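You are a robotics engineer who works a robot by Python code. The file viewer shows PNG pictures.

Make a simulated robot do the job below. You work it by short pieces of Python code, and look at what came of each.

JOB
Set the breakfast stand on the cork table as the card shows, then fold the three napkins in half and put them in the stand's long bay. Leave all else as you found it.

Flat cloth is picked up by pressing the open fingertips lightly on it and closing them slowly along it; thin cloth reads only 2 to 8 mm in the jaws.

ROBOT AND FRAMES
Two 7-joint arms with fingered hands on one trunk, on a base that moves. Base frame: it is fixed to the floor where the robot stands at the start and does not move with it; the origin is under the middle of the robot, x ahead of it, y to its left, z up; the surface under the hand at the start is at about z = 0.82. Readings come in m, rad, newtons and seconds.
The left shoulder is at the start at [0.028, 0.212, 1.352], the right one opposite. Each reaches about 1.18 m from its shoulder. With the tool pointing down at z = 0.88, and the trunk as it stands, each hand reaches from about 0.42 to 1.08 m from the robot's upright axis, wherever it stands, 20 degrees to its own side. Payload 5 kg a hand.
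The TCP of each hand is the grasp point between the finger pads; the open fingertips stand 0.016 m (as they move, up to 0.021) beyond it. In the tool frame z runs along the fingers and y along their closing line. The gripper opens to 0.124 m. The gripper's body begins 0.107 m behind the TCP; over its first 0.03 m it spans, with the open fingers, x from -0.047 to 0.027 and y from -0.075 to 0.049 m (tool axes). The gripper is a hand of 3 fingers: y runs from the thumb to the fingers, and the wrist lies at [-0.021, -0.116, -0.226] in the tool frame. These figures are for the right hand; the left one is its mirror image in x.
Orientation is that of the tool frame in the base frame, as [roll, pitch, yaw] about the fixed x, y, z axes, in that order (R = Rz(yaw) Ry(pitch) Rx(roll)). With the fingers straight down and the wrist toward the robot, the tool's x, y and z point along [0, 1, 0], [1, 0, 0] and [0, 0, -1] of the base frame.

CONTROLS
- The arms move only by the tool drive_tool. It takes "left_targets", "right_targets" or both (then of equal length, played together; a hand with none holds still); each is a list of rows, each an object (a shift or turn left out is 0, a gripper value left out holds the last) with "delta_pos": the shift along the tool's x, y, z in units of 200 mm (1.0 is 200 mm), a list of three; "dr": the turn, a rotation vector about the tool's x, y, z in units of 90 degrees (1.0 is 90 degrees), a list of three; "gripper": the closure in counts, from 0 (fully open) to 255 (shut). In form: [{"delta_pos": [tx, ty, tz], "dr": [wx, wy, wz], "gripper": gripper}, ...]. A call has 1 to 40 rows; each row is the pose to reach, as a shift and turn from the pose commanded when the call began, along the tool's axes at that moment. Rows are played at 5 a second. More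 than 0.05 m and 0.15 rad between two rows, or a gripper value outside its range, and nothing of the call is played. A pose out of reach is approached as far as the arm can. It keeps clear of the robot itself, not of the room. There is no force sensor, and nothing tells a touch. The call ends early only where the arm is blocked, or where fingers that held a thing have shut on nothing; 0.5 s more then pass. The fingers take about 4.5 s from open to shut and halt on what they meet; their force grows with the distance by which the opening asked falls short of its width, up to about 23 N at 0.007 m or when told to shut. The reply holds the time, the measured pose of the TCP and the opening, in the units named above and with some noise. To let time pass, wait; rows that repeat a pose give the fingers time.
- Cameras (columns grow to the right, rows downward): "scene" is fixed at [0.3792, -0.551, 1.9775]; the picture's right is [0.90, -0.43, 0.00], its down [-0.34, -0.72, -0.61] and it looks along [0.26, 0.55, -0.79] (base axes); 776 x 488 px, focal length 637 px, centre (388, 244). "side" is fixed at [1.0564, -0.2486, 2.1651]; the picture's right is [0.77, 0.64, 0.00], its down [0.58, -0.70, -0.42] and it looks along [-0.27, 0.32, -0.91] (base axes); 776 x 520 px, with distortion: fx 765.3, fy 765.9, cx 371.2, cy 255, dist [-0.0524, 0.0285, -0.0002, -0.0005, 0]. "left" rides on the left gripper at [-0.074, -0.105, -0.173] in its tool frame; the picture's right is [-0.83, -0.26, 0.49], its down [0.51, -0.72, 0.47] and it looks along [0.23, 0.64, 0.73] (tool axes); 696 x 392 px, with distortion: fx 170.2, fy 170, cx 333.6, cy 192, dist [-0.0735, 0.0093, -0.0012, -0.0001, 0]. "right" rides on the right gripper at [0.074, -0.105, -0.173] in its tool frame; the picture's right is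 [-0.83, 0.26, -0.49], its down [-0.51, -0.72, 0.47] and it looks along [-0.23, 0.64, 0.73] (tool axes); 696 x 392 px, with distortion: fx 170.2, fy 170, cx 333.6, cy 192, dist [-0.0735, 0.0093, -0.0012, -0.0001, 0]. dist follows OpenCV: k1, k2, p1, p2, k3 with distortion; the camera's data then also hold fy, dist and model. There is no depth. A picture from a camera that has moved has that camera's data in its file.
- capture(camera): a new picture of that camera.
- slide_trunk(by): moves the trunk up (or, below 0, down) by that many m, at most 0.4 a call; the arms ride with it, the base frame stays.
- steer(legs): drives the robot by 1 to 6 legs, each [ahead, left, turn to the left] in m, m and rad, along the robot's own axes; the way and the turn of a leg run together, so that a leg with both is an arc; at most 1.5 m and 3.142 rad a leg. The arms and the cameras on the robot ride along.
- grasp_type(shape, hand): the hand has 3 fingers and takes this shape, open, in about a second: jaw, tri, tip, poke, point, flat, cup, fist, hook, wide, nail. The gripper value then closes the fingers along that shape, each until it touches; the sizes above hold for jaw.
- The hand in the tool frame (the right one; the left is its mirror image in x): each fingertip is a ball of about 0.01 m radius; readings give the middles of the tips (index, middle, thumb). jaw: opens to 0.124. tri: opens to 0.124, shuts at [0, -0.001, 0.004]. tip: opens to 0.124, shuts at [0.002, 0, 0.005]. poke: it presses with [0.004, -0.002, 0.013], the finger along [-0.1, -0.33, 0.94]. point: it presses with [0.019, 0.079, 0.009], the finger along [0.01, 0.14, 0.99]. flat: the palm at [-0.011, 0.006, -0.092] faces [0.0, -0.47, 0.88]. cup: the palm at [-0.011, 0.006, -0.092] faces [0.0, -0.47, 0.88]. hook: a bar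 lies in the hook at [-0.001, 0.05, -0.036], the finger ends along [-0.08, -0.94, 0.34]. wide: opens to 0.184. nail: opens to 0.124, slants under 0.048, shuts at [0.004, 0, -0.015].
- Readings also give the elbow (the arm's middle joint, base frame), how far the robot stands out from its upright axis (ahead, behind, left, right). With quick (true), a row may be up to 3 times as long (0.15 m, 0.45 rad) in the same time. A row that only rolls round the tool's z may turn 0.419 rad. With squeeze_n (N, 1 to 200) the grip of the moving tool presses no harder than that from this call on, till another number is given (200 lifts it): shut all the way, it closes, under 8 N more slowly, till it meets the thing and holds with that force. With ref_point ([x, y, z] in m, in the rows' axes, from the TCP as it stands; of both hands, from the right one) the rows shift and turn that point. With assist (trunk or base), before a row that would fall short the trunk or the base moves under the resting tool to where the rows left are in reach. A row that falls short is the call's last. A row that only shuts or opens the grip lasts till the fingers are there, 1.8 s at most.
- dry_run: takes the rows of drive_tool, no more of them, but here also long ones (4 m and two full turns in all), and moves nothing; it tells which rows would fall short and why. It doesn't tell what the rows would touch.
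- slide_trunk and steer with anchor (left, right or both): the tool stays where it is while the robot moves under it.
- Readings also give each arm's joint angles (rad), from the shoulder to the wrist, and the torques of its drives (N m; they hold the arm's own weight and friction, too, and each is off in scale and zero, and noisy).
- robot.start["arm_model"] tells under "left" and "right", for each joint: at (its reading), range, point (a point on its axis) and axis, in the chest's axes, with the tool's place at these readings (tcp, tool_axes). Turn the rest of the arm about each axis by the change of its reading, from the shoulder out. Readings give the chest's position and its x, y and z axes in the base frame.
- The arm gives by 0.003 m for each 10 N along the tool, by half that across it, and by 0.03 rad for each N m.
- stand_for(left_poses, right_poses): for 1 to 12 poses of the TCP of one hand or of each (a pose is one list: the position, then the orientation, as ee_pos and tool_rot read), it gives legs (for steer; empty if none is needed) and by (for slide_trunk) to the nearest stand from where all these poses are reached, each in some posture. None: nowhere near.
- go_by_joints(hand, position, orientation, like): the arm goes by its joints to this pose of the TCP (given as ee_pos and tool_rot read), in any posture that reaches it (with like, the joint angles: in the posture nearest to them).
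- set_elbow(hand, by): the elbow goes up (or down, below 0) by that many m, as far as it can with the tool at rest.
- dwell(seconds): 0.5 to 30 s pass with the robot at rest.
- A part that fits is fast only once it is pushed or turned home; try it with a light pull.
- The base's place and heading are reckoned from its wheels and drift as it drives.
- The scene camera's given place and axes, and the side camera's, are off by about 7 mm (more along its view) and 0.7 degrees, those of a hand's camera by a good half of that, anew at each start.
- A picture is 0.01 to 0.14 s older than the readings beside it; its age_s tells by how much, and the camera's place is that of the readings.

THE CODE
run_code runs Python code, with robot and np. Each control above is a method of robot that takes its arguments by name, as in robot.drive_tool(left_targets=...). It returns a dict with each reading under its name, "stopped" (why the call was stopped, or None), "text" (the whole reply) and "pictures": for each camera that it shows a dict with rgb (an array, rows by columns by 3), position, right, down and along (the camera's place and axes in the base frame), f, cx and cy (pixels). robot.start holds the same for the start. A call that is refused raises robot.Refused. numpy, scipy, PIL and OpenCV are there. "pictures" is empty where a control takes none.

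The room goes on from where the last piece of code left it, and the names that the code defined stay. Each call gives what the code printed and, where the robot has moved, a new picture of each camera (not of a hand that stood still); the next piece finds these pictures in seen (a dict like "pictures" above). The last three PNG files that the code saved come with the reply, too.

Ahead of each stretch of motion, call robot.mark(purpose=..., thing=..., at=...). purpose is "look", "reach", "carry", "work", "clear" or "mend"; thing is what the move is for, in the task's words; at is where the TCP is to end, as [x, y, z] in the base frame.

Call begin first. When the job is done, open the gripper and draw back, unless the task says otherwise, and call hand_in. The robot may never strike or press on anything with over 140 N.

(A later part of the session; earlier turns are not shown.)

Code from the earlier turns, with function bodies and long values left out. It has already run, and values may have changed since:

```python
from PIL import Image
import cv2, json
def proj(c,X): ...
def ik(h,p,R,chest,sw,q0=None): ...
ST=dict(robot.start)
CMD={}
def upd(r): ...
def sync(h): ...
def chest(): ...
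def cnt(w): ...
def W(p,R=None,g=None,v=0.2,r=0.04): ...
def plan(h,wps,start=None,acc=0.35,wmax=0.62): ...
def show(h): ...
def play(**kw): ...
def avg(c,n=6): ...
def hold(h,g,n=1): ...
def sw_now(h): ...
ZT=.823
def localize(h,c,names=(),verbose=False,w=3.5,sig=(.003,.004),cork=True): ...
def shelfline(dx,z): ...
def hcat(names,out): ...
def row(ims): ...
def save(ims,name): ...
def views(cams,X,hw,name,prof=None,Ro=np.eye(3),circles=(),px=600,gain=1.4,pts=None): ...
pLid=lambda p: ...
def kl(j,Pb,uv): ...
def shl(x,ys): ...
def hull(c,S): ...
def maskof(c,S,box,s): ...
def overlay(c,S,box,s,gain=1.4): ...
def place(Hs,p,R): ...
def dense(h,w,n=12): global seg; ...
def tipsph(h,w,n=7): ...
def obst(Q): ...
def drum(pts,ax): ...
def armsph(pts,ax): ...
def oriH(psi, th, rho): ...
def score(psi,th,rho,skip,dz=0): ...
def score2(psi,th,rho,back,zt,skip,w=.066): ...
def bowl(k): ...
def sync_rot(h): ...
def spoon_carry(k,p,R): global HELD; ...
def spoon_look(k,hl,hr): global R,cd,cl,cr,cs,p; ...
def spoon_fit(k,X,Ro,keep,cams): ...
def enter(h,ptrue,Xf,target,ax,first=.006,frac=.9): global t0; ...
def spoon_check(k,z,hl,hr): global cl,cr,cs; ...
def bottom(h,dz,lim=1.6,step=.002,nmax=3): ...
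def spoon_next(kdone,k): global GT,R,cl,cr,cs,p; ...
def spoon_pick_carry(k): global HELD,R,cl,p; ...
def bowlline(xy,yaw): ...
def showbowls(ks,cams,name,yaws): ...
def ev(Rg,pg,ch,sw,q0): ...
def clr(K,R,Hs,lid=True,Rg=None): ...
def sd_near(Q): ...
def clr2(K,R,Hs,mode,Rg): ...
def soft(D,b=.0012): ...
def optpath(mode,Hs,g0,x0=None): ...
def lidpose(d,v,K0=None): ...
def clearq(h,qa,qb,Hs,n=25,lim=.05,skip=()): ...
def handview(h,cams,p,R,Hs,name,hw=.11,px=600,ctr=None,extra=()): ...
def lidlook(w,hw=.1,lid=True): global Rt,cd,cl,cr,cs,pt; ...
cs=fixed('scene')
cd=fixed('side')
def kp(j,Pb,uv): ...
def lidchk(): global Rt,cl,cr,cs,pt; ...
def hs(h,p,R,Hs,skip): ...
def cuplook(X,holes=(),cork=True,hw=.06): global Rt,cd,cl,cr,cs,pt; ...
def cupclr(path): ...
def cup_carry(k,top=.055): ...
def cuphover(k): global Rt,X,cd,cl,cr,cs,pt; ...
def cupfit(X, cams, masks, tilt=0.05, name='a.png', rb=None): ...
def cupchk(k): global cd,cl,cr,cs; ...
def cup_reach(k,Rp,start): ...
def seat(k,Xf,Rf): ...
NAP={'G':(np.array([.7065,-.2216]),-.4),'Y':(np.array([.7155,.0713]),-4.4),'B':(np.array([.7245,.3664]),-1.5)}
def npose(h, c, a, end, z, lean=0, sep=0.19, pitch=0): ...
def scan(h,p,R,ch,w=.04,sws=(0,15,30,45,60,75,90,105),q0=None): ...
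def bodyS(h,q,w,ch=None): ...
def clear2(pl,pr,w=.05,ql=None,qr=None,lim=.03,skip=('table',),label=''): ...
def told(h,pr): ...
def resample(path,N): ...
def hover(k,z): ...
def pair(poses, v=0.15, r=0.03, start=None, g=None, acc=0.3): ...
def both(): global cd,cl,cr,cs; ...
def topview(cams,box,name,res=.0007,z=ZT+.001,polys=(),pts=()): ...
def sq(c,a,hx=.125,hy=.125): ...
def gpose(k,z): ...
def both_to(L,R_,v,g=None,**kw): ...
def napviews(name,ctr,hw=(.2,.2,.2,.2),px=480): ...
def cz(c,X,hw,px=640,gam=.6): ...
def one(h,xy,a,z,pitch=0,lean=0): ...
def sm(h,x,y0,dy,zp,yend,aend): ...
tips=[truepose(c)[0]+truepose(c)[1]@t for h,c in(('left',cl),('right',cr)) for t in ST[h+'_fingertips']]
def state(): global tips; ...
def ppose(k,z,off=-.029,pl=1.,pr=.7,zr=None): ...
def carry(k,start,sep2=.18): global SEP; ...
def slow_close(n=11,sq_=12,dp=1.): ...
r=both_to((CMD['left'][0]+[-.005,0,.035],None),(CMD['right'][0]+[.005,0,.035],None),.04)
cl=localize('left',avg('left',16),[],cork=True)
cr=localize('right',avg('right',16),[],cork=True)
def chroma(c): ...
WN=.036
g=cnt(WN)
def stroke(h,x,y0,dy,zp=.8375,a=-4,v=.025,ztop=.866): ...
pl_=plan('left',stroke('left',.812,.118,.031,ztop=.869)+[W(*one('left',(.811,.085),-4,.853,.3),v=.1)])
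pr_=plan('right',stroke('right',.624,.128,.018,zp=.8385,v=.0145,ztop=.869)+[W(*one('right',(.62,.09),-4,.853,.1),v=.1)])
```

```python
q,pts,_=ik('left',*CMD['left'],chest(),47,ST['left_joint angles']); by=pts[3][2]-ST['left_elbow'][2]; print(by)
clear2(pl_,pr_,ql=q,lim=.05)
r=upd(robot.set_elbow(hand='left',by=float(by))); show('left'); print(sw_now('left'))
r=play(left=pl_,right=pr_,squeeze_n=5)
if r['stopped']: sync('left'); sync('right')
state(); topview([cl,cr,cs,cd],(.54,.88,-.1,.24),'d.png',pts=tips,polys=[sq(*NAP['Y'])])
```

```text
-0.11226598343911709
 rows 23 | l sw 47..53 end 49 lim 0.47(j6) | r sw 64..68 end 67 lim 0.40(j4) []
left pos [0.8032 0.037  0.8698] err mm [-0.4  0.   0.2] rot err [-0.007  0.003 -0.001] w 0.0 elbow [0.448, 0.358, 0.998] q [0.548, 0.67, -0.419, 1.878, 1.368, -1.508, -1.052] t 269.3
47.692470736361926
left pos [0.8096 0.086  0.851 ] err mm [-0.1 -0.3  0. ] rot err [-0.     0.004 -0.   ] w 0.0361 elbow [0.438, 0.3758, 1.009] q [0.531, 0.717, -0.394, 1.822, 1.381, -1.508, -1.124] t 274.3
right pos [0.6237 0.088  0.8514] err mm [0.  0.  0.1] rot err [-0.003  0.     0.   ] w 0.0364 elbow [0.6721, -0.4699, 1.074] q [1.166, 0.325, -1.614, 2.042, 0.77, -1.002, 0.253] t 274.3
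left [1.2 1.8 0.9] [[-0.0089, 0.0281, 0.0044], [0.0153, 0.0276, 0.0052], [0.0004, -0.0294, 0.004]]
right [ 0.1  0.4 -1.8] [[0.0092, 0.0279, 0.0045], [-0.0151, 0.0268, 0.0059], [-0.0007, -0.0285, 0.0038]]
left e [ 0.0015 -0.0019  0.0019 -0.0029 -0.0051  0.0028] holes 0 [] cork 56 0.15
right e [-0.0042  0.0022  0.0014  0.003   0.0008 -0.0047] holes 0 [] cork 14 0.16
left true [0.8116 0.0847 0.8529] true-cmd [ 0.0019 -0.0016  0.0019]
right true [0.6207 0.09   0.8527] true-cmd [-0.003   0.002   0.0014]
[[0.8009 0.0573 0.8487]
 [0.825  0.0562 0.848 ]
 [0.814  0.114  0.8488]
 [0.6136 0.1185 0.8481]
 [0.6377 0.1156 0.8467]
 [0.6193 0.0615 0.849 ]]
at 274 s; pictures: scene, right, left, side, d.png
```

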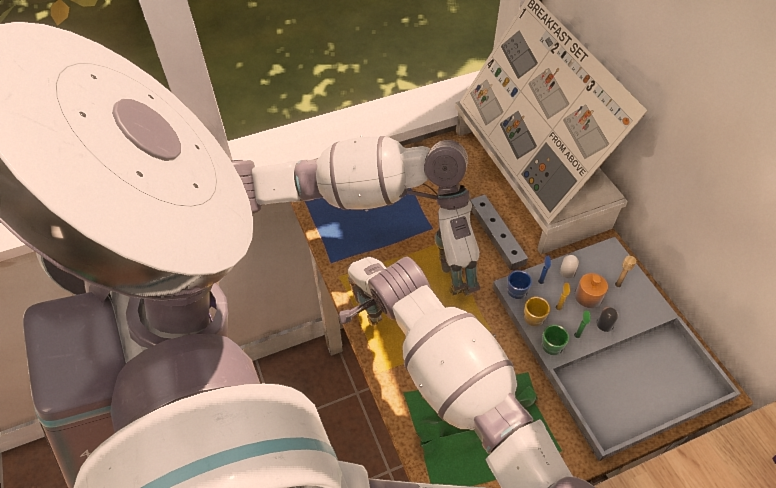

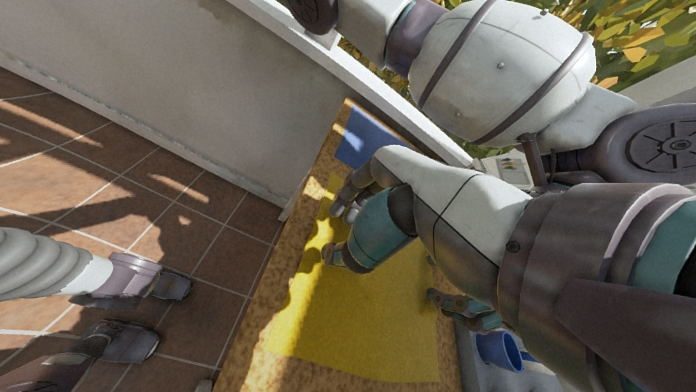

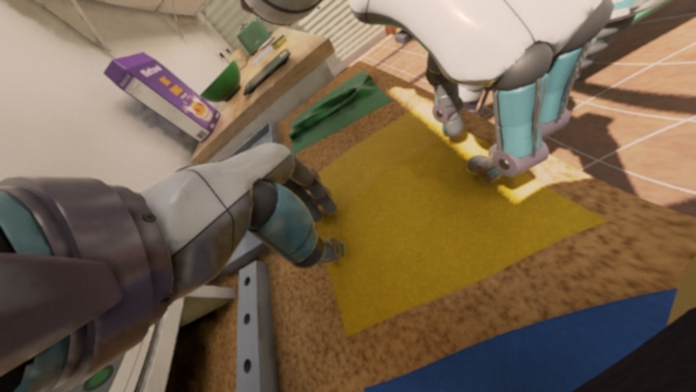

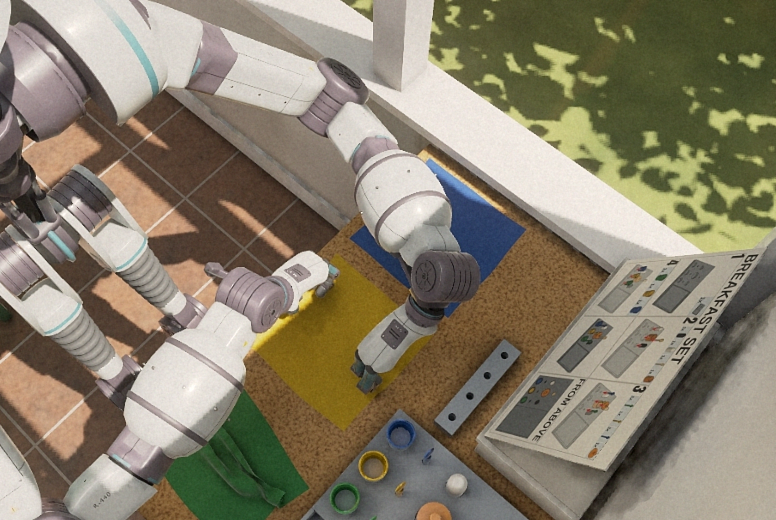

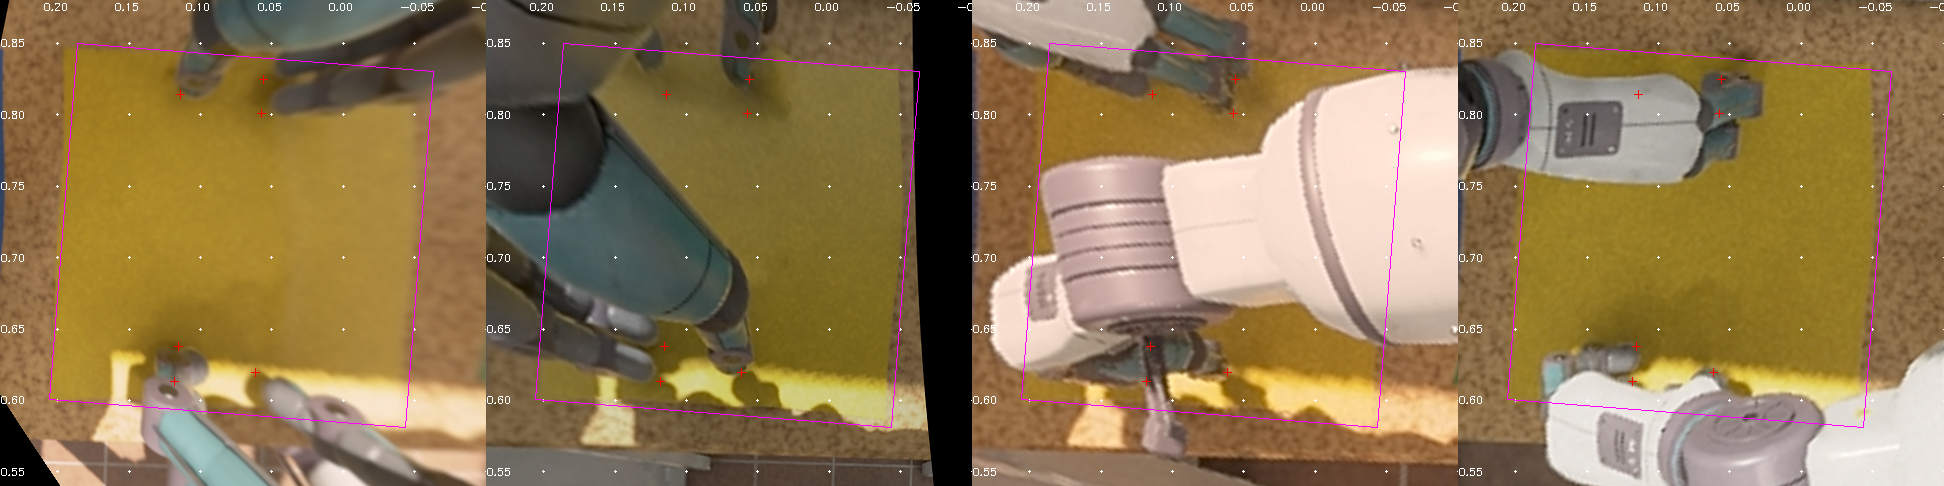

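```python
state()
topview([cs,cd],(.55,.90,-.38,.53),'tv_a1.png',res=.0009,pts=tips)
Image.fromarray(np.hstack([cv2.resize(np.clip(cs['rgb'],0,255).astype(np.uint8),(827,520)),np.clip(cd['rgb'],0,255).astype(np.uint8)])).save('ov_a1.png')
napviews('nv_a1.png',(.715,.08,ZT))
```

```text
left [1.2 1.8 0.9] [[-0.0089, 0.0281, 0.0044], [0.0153, 0.0276, 0.0052], [0.0004, -0.0294, 0.004]]
right [ 0.1  0.4 -1.8] [[0.0092, 0.0279, 0.0045], [-0.0151, 0.0268, 0.0059], [-0.0007, -0.0285, 0.0038]]
left e [ 0.0015 -0.0019  0.002  -0.0031 -0.0051  0.0028] holes 0 [] cork 56 0.15
right e [-0.0042  0.0022  0.0014  0.003   0.0008 -0.0047] holes 0 [] cork 14 0.16
left true [0.8116 0.0847 0.8529] true-cmd [ 0.0019 -0.0016  0.0019]
right true [0.6207 0.09   0.8527] true-cmd [-0.003   0.002   0.0014]
[[0.8009 0.0573 0.8487]
 [0.825  0.0562 0.848 ]
 [0.814  0.114  0.8488]
 [0.6136 0.1184 0.8481]
 [0.6377 0.1155 0.8467]
 [0.6192 0.0615 0.849 ]]
at 274 s; pictures: ov_a1.png, nv_a1.png
```

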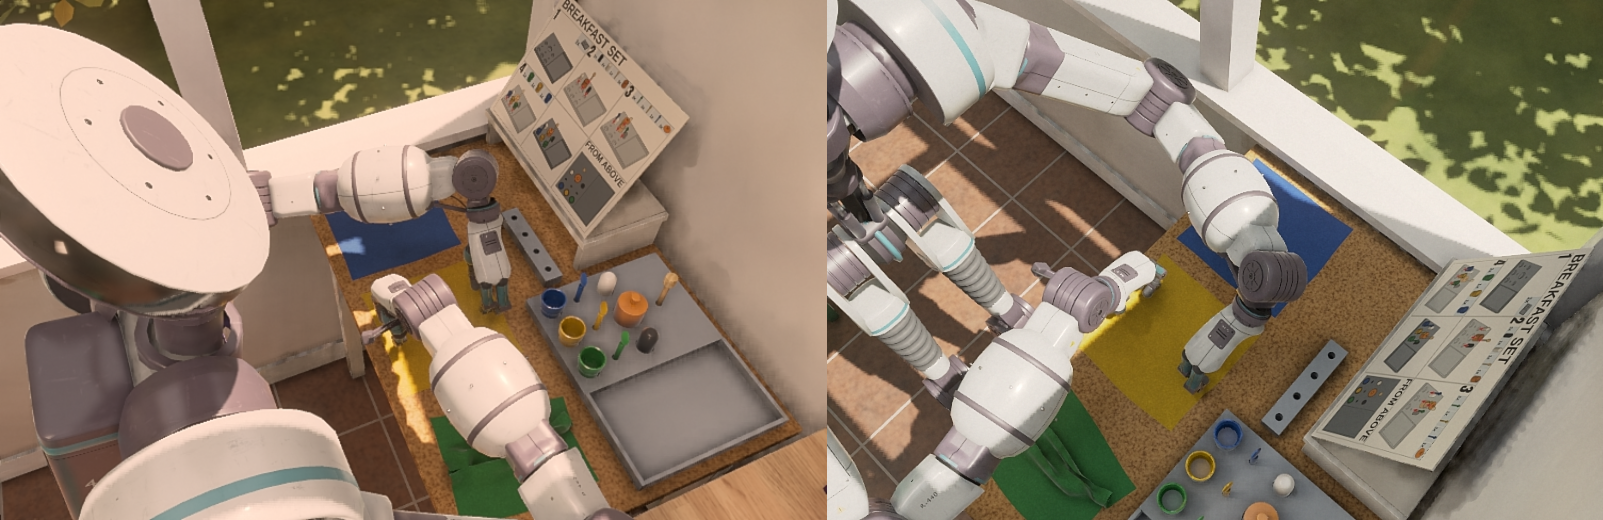

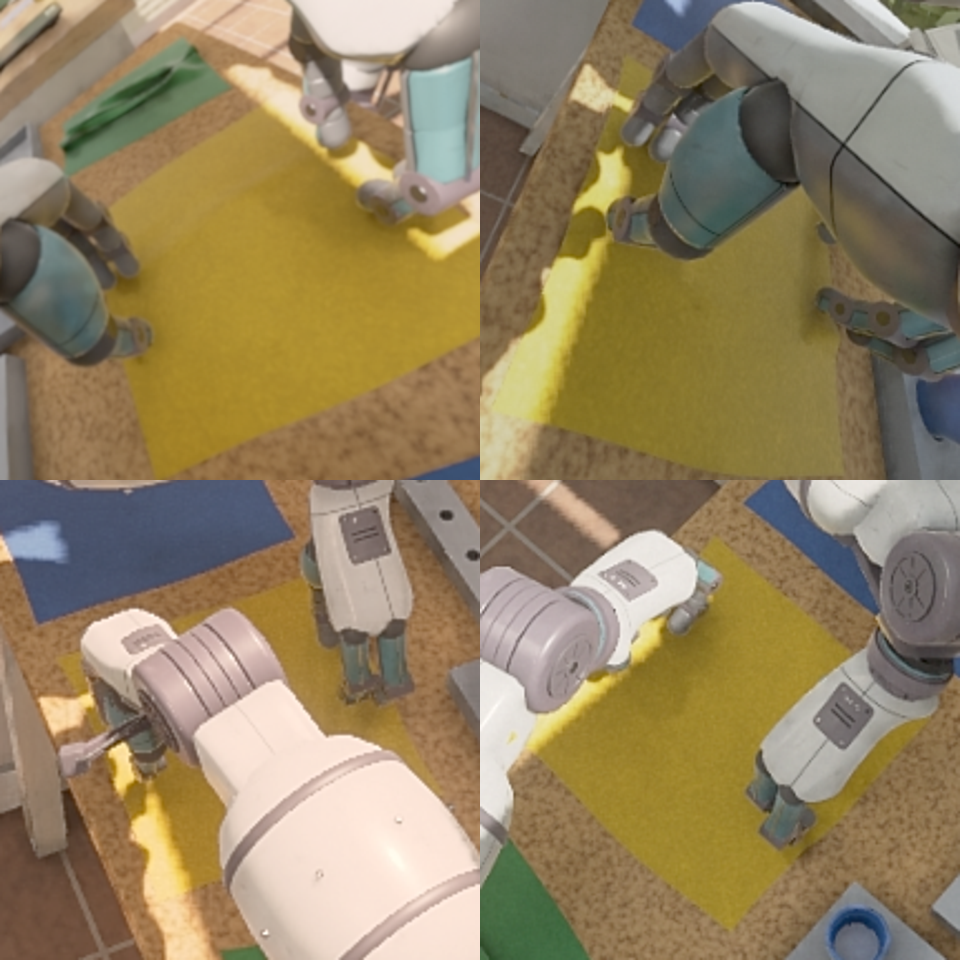

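```python
import os
print(os.getcwd())
topview([cl,cr,cs,cd],(.56,.87,-.09,.24),'tv_a2.png',res=.0008,pts=tips)
print(robot.start['text'][:3000] if 'text' in robot.start else robot.start.keys())
```

```text
/workdir/runs/start0
clock: 0.0
left_ee_pos: [0.5042, 0.4065, 1.1119]
left_tool_rot: [-3.138, -0.005, 1.566]
left_gripper_width: 0.1236
left_shape: jaw
left_fingertips: [[-0.0084, 0.0713, 0.0035], [0.0158, 0.0708, 0.0043], [-0.0001, -0.0726, 0.0022]]
left_joint angles: [0.414, 0.651, 0.339, 2.353, 0.773, -1.908, 0.25]
left_joint torques: [21.58, 23.56, 7.56, 7.16, -0.47, 0.98, 0.57]
left_elbow: [0.128, 0.5112, 0.9908]
right_ee_pos: [0.6272, -0.1651, 1.0857]
right_tool_rot: [3.136, 0.0, 1.565]
right_gripper_width: 0.1238
right_shape: jaw
right_fingertips: [[0.0089, 0.0707, 0.0048], [-0.0152, 0.0719, 0.0051], [-0.0003, -0.0715, 0.0018]]
right_joint angles: [0.977, 0.726, -0.663, 2.196, 0.623, -1.738, 0.887]
right_joint torques: [43.66, 10.21, 19.91, 6.52, -1.16, 1.11, 0.26]
right_elbow: [0.301, -0.5129, 1.0957]
trunk travel left (down, up): [-0.535, 0.029]
robot x, y, heading: [-0.0008, 0.0014, 0.001]
stands out: [0.72, 0.26, 0.6, 0.6]
chest position: [0.0086, 0.0001, 1.3563]
chest axes: [[0.9727, 0.0, -0.2319], [0.0, 1.0, 0.0], [0.2319, 0.0, 0.9727]]
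at 274 s; pictures: tv_a2.png
```

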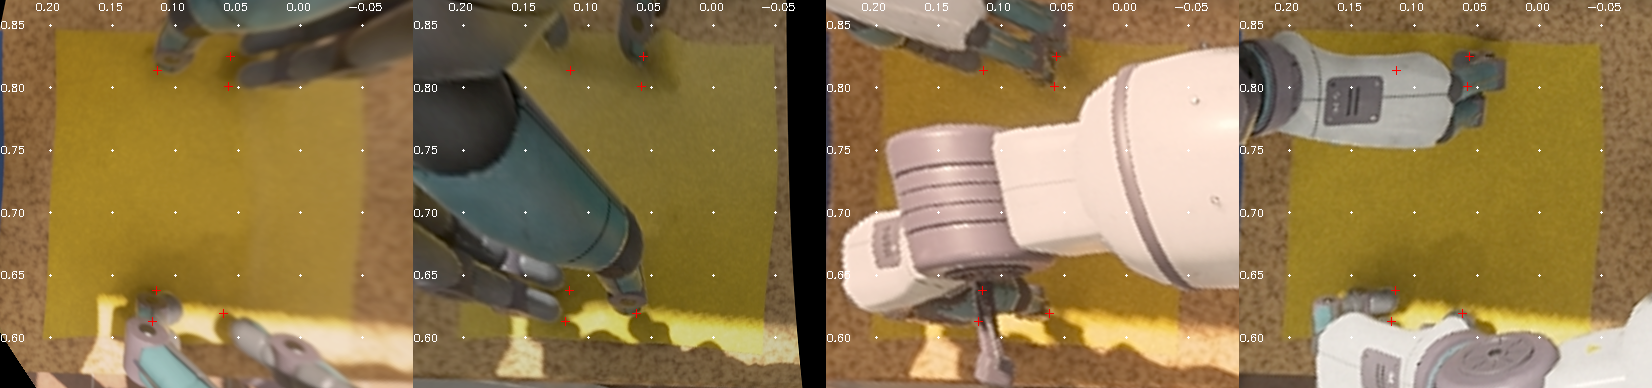

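```python
NAP['Y']=(np.array([.7165,.0775]),-2.)
robot.mark(purpose='reach',thing='yellow napkin',at=[.811,.074,.836])
aY=-2.; xl,xr=(.810,.0742),(.622,.0808)
pl=plan('left',[W(*one('left',xl,aY,.848,.3),v=.05,r=.004),W(*one('left',xl,aY,.836,.3),v=.03)])
pr=plan('right',[W(*one('right',xr,aY,.848,.1),v=.05,r=.004),W(*one('right',xr,aY,.837,.1),v=.03)])
r=play(left=pl,right=pr,squeeze_n=5)
state()
```

```text
left pos [0.8088 0.0758 0.8373] err mm [0.1 0.3 3.3] rot err [-0.     0.002 -0.002] w 0.0363 elbow [0.4339, 0.37, 1.0019] q [0.515, 0.702, -0.405, 1.819, 1.349, -1.475, -1.103] t 275.2
right pos [0.6256 0.079  0.8379] err mm [-0.1  0.2  2.6] rot err [-0.002 -0.002 -0.002] w 0.0365 elbow [0.6689, -0.479, 1.075] q [1.162, 0.346, -1.63, 2.028, 0.791, -0.963, 0.197] t 275.2
left [0.5 3.5 8.5] [[-0.0089, 0.0281, 0.0044], [0.0153, 0.0276, 0.0052], [0.0004, -0.0294, 0.004]]
right [ 0.5 -1.9  7.3] [[0.0092, 0.0279, 0.0045], [-0.0151, 0.0268, 0.0059], [-0.0007, -0.0285, 0.0038]]
left e [ 0.0014 -0.002   0.0022 -0.004  -0.0048  0.0023] holes 0 [] cork 52 0.16
right e [-0.0043  0.0022  0.0015  0.0026  0.0008 -0.0044] holes 0 [] cork 11 0.22
left true [0.8105 0.0745 0.8395] true-cmd [ 0.0018 -0.001   0.0055]
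right true [0.6223 0.0811 0.8391] true-cmd [-0.0034  0.0023  0.0038]
[[0.8007 0.0467 0.8352]
 [0.8249 0.0463 0.8345]
 [0.812  0.1038 0.8353]
 [0.6142 0.1094 0.8345]
 [0.6385 0.1073 0.8332]
 [0.6218 0.0526 0.8354]]
at 275 s; pictures: scene, right, left, side
```

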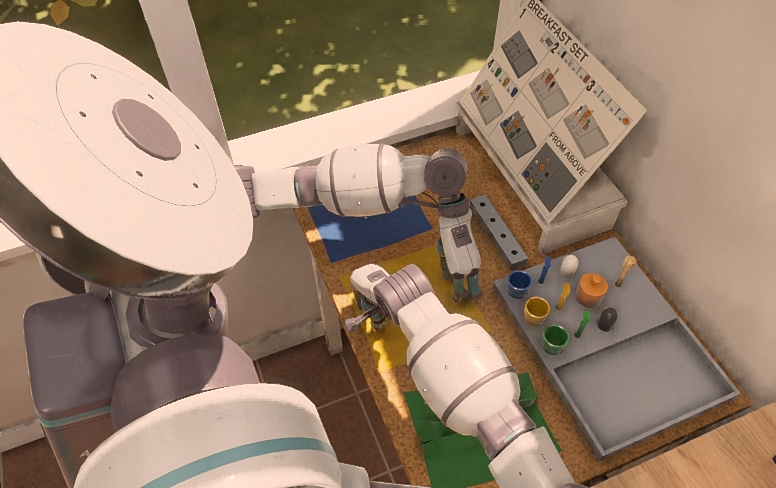

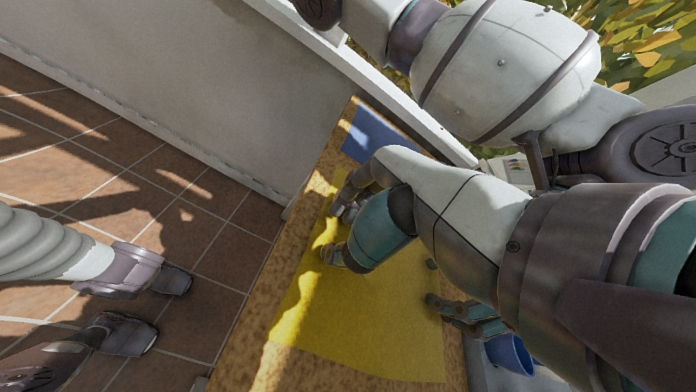

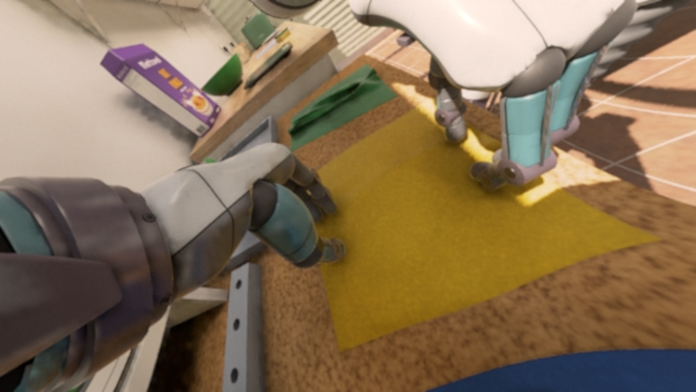

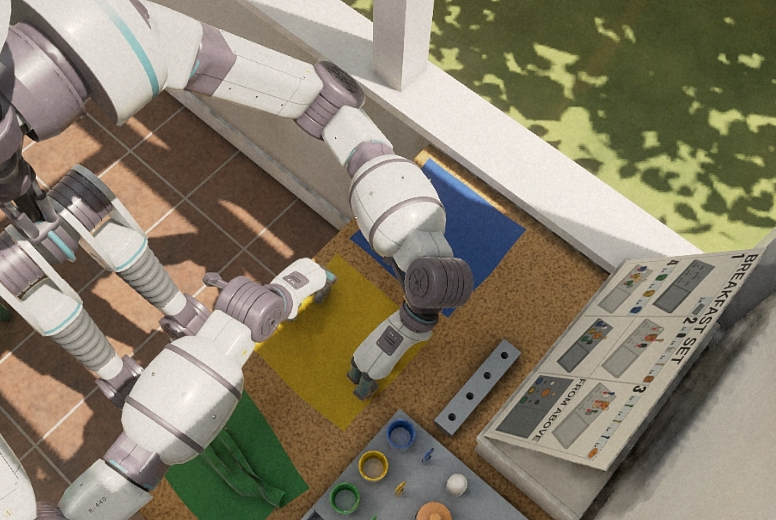

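```python
r=play(left=hold('left',255,1),right=hold('right',255,1),squeeze_n=6)
print(r['stopped'])
state()
topview([cl,cr,cs,cd],(.56,.87,-.09,.24),'tv_a3.png',res=.0008,pts=tips)
napviews('nv_a3.png',(.715,.08,ZT))
```

```text
left pos [0.8088 0.0767 0.8363] err mm [0.1 1.2 2.3] rot err [ 0.006  0.002 -0.001] w 0.0006 elbow [0.4339, 0.37, 1.0019] q [0.515, 0.702, -0.407, 1.819, 1.346, -1.475, -1.103] t 277.9
right pos [0.6255 0.0788 0.8375] err mm [-0.2  0.   2.2] rot err [-0.004 -0.003 -0.002] w 0.0 elbow [0.6689, -0.479, 1.075] q [1.162, 0.344, -1.63, 2.028, 0.791, -0.965, 0.195] t 277.9
None
left [1.  5.4 6. ] [[-0.0092, -0.0014, 0.0033], [0.0156, 0.0003, 0.0042], [0.0006, -0.0185, 0.0034]]
right [ 0.2 -0.6  2.3] [[0.008, -0.0001, 0.0045], [-0.0152, -0.0008, 0.0041], [0.0002, -0.0175, 0.0032]]
left e [ 0.0015 -0.0021  0.0022 -0.003  -0.0051  0.0022] holes 0 [] cork 54 0.15
right e [-0.0045  0.0023  0.0017  0.0024  0.0007 -0.0044] holes 0 [] cork 13 0.17
left true [0.8106 0.075  0.8384] true-cmd [ 0.0019 -0.0005  0.0044]
right true [0.6219 0.0807 0.8389] true-cmd [-0.0038  0.0019  0.0036]
[[0.8014 0.0767 0.8351]
 [0.8262 0.0741 0.8343]
 [0.8118 0.0934 0.835 ]
 [0.6139 0.0809 0.8344]
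 [0.6371 0.0793 0.8348]
 [0.621  0.0632 0.8358]]
at 278 s; pictures: scene, right, left, side, tv_a3.png, nv_a3.png
```

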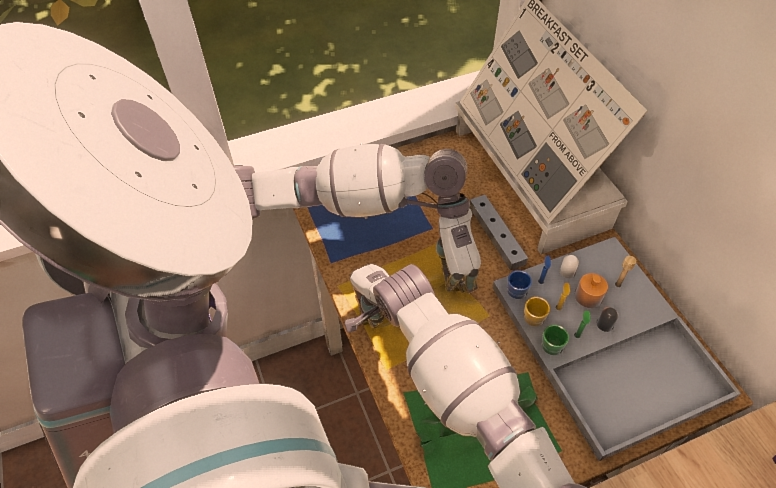

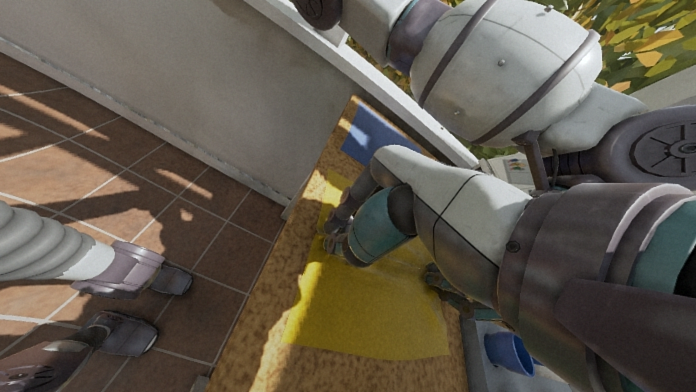

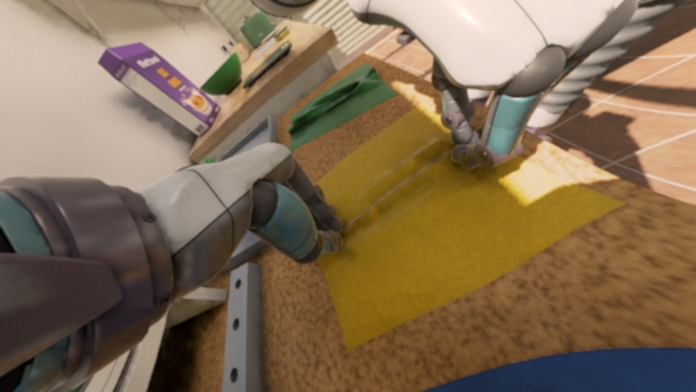

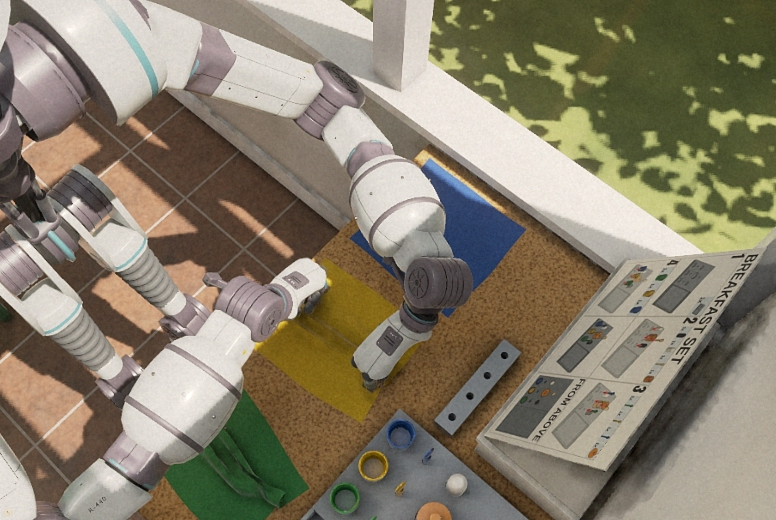

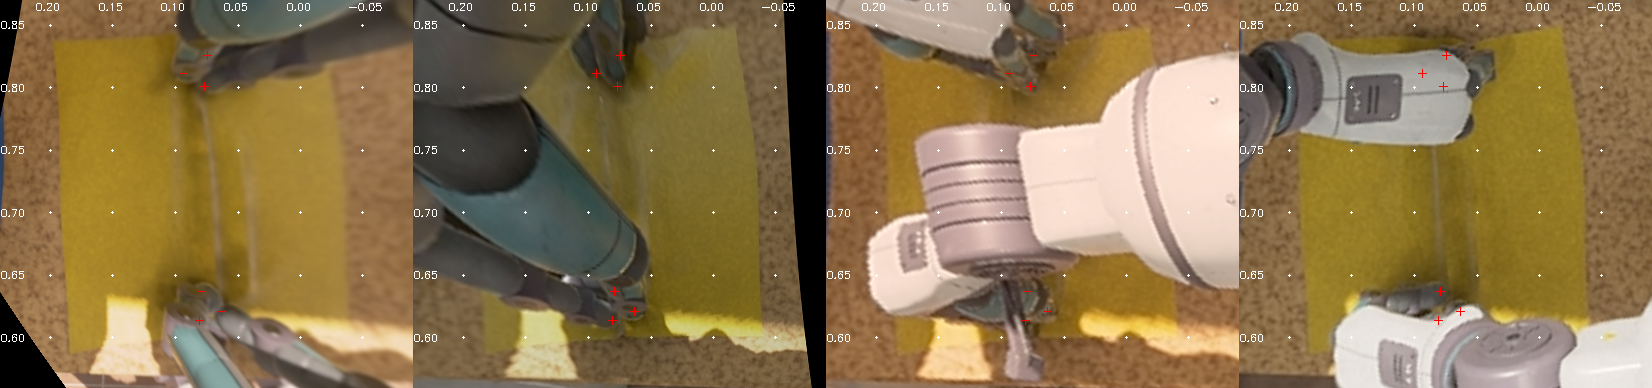

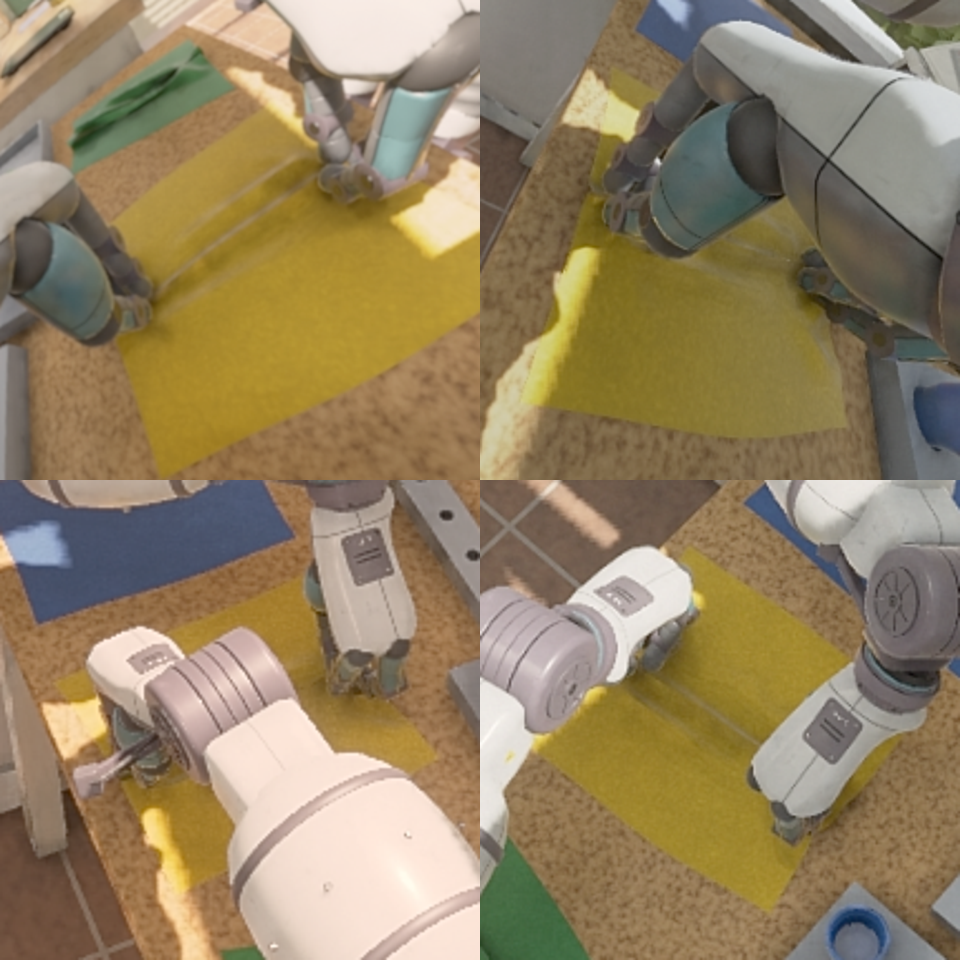

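```python
def zoom(items,name,px=520,gam=.6):
    ims=[]
    for c,ctr,w in items:
        uv=proj(c,np.array(ctr))[0]; k=w*c['f']/np.linalg.norm(np.array(ctr)-c['position'])
        M=np.array([[2*k/px,0,uv[0]-k],[0,2*k/px,uv[1]-k]])
        o=cv2.warpAffine(np.clip(c['rgb'],0,255).astype(np.float32),M,(px,px),flags=cv2.INTER_CUBIC|cv2.WARP_INVERSE_MAP)
        o=np.clip(o/np.percentile(o,99),0,1)**gam
        ims.append((255*o).astype(np.uint8))
    n=(len(ims)+1)//2
    if len(ims)%2: ims.append(ims[0]*0)
    Image.fromarray(np.vstack([np.hstack(ims[:n]),np.hstack(ims[n:])])).save(name)
c1=dict(cl); c1['rgb']=avg('left',24)['rgb']; c2=dict(cr); c2['rgb']=avg('right',24)['rgb']
pL=(.811,.08,.84); pR=(.622,.075,.84)
zoom([(c1,pL,.06),(c2,pL,.06),(cs,pL,.06),(c1,pR,.06),(c2,pR,.06),(cd,pR,.06)],'z_a4.png')
```

```text
at 278 s; pictures: z_a4.png
```

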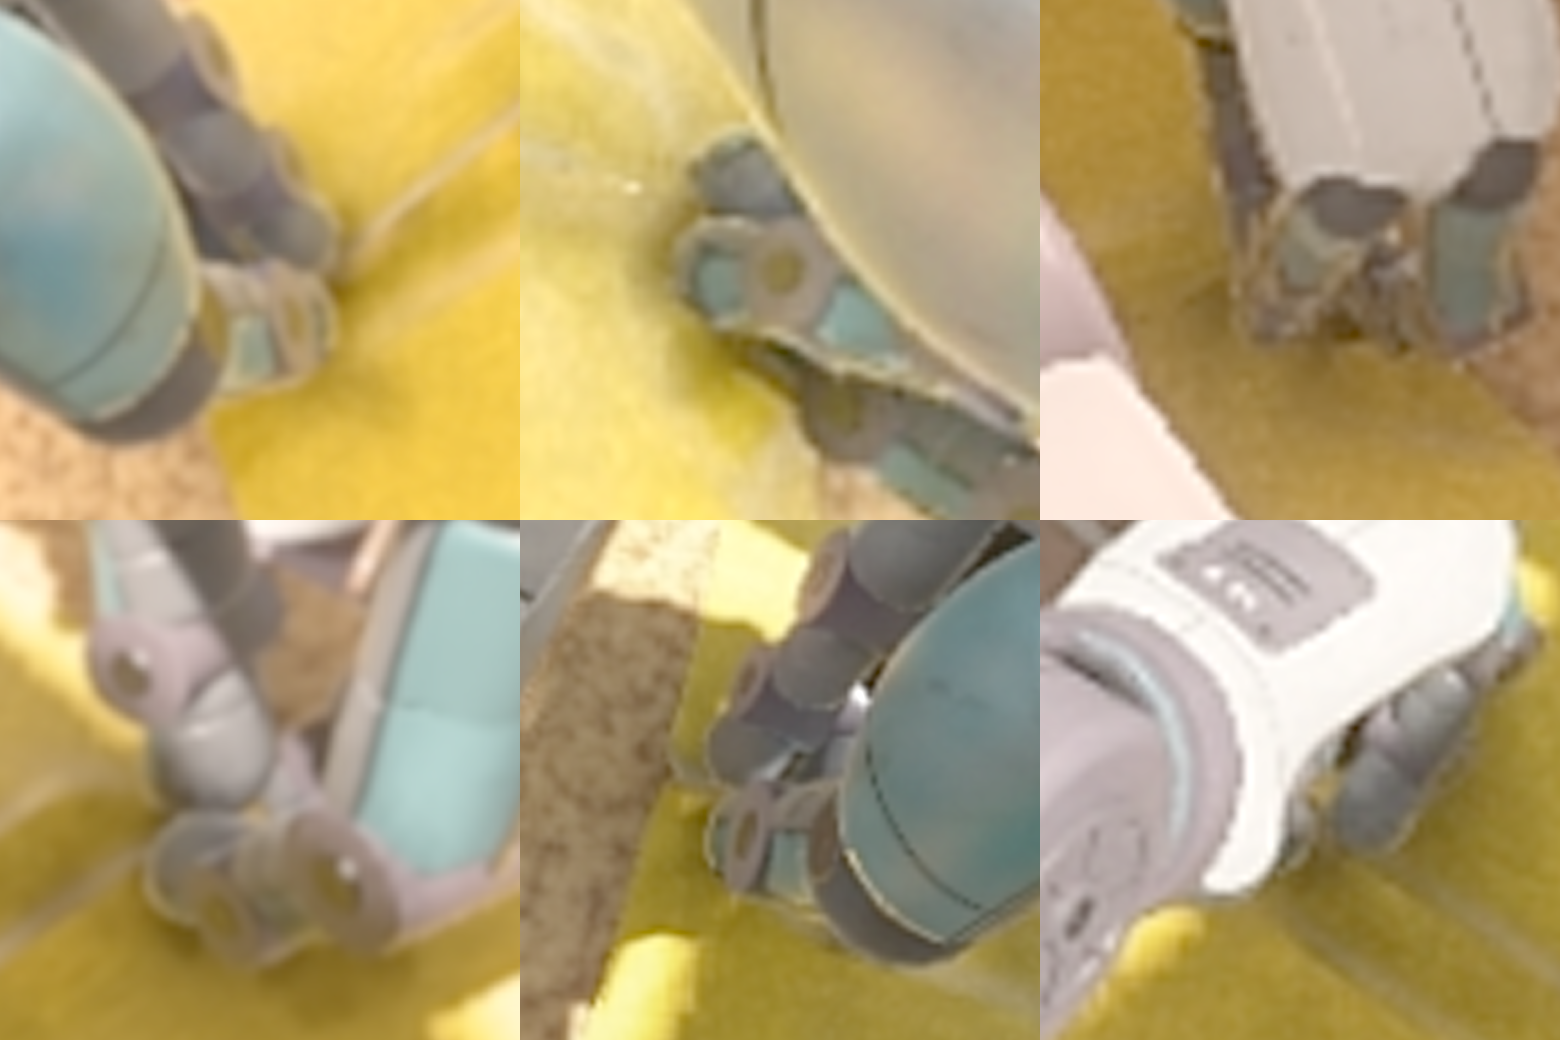

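```python
robot.mark(purpose='mend',thing='yellow napkin',at=[.810,.087,.836])
g=cnt(.040)
pl=plan('left',[W(*one('left',xl,aY,.851,.3),v=.05)]); pr=plan('right',[W(*one('right',xr,aY,.851,.1),v=.05)])
r=play(left=pl,right=pr,squeeze_n=6)
if r['stopped']: sync('left'); sync('right')
state()
topview([cl,cr,cs,cd],(.56,.87,-.09,.24),'tv_a5.png',res=.0008,pts=tips)
napviews('nv_a5.png',(.715,.08,ZT))
```

```text
left pos [0.8086 0.0753 0.8491] err mm [-0.1 -0.2  0.1] rot err [-0.     0.002 -0.003] w 0.0 elbow [0.436, 0.3722, 1.0049] q [0.524, 0.707, -0.4, 1.838, 1.36, -1.487, -1.086] t 279.0
right pos [0.6261 0.0789 0.8493] err mm [0.4 0.1 0. ] rot err [-0.004 -0.003 -0.002] w 0.0 elbow [0.6721, -0.4791, 1.0789] q [1.175, 0.344, -1.62, 2.044, 0.801, -0.981, 0.202] t 279.0
left [1.8 1.6 2.3] [[-0.0091, -0.0003, 0.0041], [0.0156, 0.0003, 0.0042], [-0.0003, -0.0163, 0.0029]]
right [-0.   0.7 -1.6] [[0.0093, 0.0012, 0.004], [-0.0152, -0.0008, 0.0041], [-0.0002, -0.0162, 0.0028]]
left e [ 0.0015 -0.002   0.0021 -0.0031 -0.0053  0.0025] holes 0 [] cork 58 0.15
right e [-0.0041  0.0023  0.0012  0.0024  0.0009 -0.0045] holes 0 [] cork 13 0.19
left true [0.8105 0.0742 0.8512] true-cmd [ 0.0018 -0.0013  0.0022]
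right true [0.6232 0.0809 0.8502] true-cmd [-0.0025  0.0021  0.0009]
[[0.8014 0.0748 0.8471]
 [0.8261 0.0733 0.8471]
 [0.8107 0.0904 0.8482]
 [0.6139 0.0825 0.8462]
 [0.6383 0.0795 0.8462]
 [0.6227 0.0647 0.8475]]
at 279 s; pictures: scene, right, left, side, tv_a5.png, nv_a5.png
```

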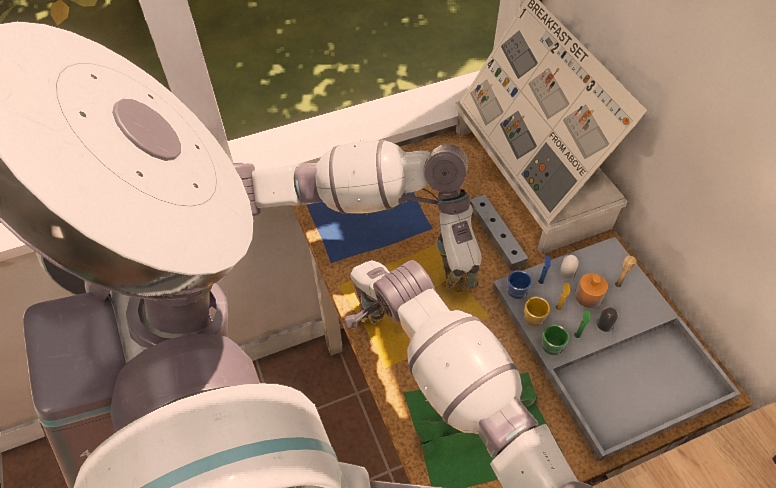

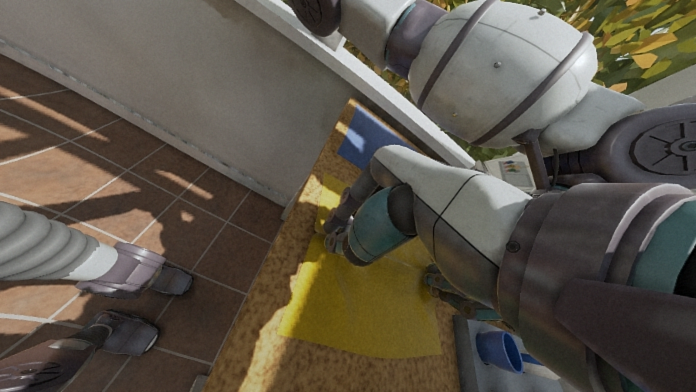

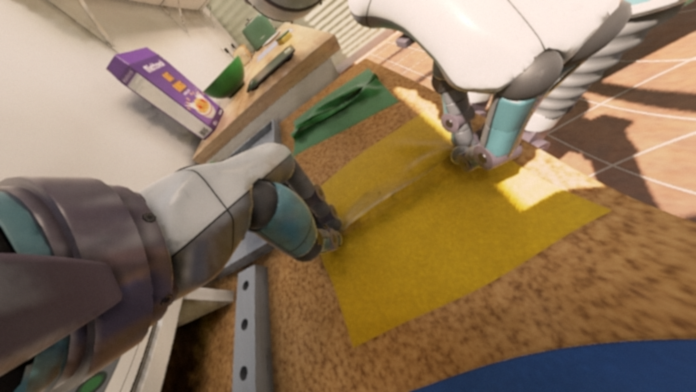

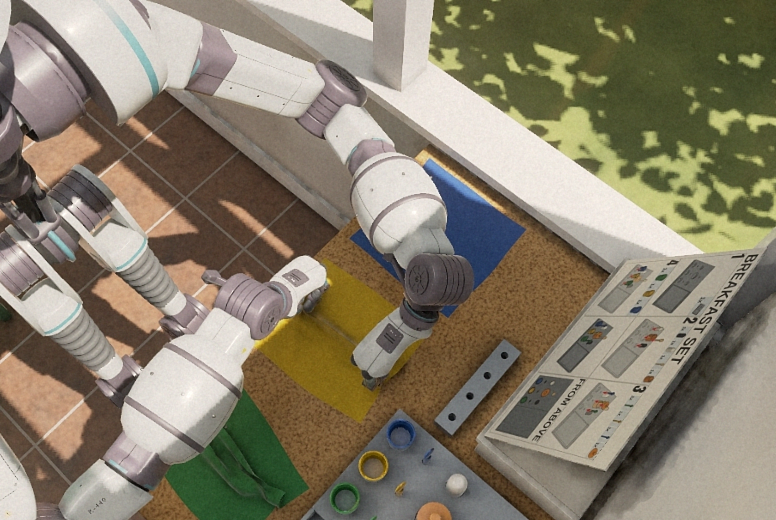

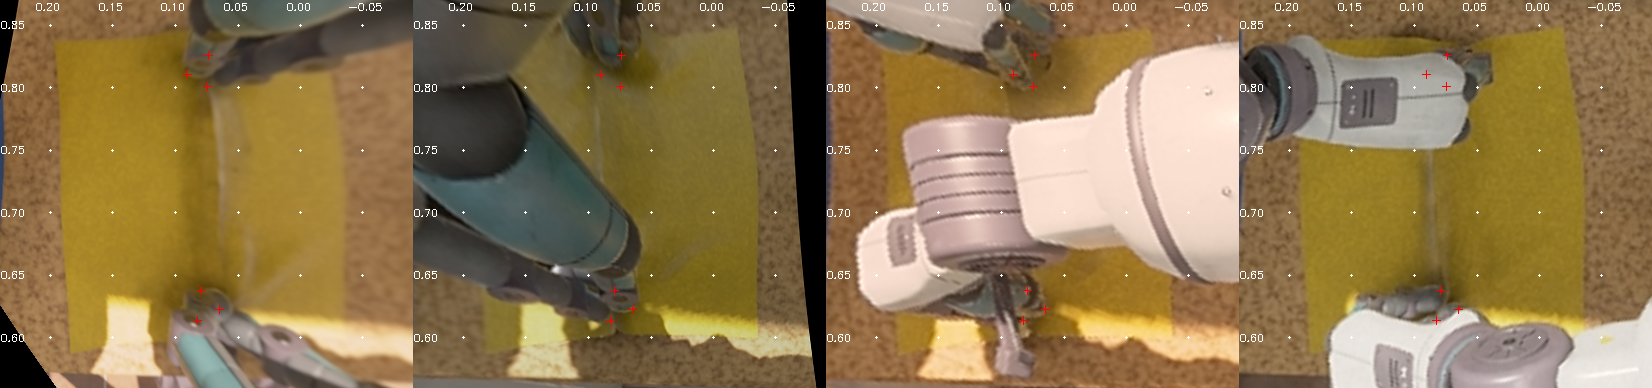

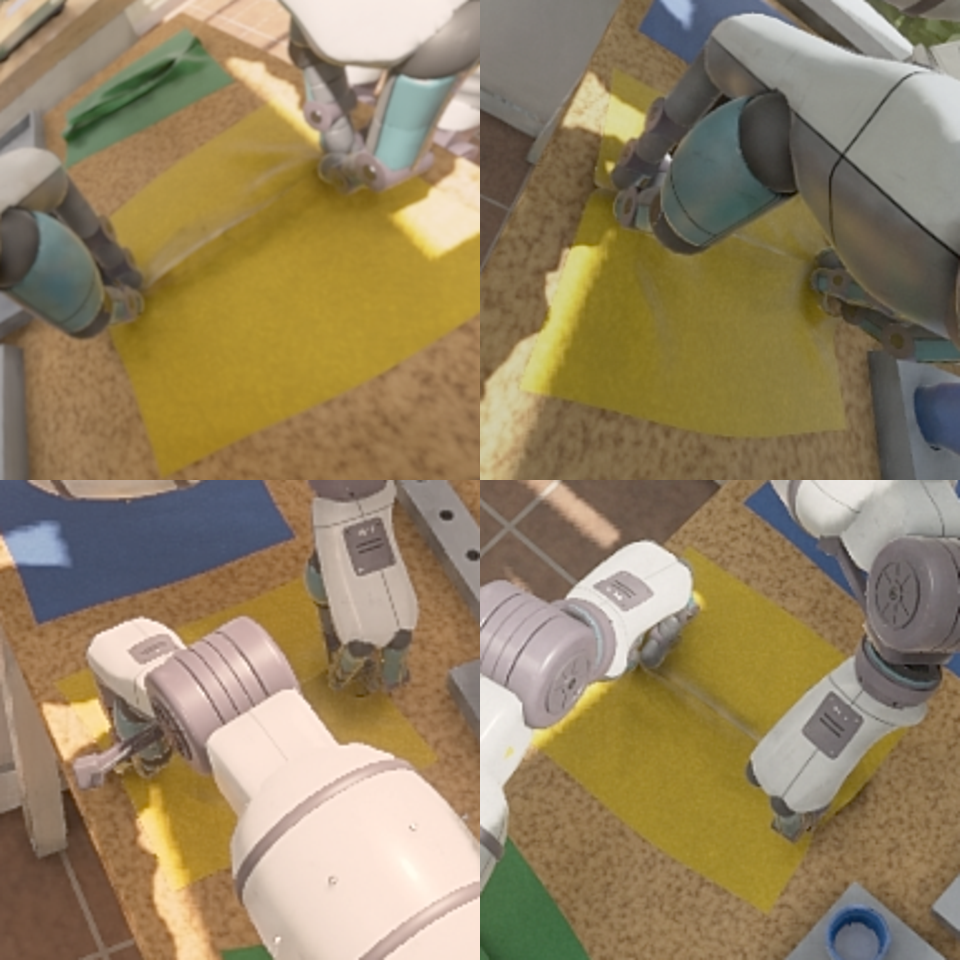

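```python
c1=dict(cl); c1['rgb']=avg('left',24)['rgb']; c2=dict(cr); c2['rgb']=avg('right',24)['rgb']
pL=(.811,.08,.84); pR=(.622,.075,.84)
zoom([(c1,pL,.07),(c2,pL,.07),(cs,pL,.07),(c1,pR,.07),(c2,pR,.07),(cd,pR,.07)],'z_a6.png',gam=1.)
print(r['text'])
```

```text
clock: 279.0
left_ee_pos: [0.8086, 0.0753, 0.8491]
left_tool_rot: [3.136, 0.002, -0.038]
left_gripper_width: 0.0
left_shape: jaw
left_fingertips: [[-0.0091, -0.0003, 0.0041], [0.0156, 0.0003, 0.0042], [-0.0003, -0.0163, 0.0029]]
left_joint angles: [0.524, 0.707, -0.4, 1.838, 1.36, -1.487, -1.086]
left_joint torques: [28.33, 19.43, 11.45, 10.78, 0.9, 0.04, 0.53]
left_elbow: [0.436, 0.3722, 1.0049]
right_ee_pos: [0.6261, 0.0789, 0.8493]
right_tool_rot: [-3.136, 0.003, 3.105]
right_gripper_width: 0.0
right_shape: jaw
right_fingertips: [[0.0093, 0.0012, 0.004], [-0.0152, -0.0008, 0.0041], [-0.0002, -0.0162, 0.0028]]
right_joint angles: [1.175, 0.344, -1.62, 2.044, 0.801, -0.981, 0.202]
right_joint torques: [41.61, -5.22, 21.45, 9.51, 0.02, 1.37, 0.2]
right_elbow: [0.6721, -0.4791, 1.0789]
left joints allow a turn about the tool's z of: [2.618, -1.396]
right joints allow a turn about the tool's z of: [2.094, -1.92]
trunk travel left (down, up): [-0.535, 0.029]
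robot x, y, heading: [0.2705, -0.1418, 0.006]
stands out: [0.62, 0.26, 0.6, 0.41]
chest position: [0.2794, -0.1401, 1.3569]
chest axes: [[0.9732, 0.002, -0.2299], [-0.0021, 1.0, 0.0], [0.2299, 0.0004, 0.9732]]
at 279 s; pictures: z_a6.png
```

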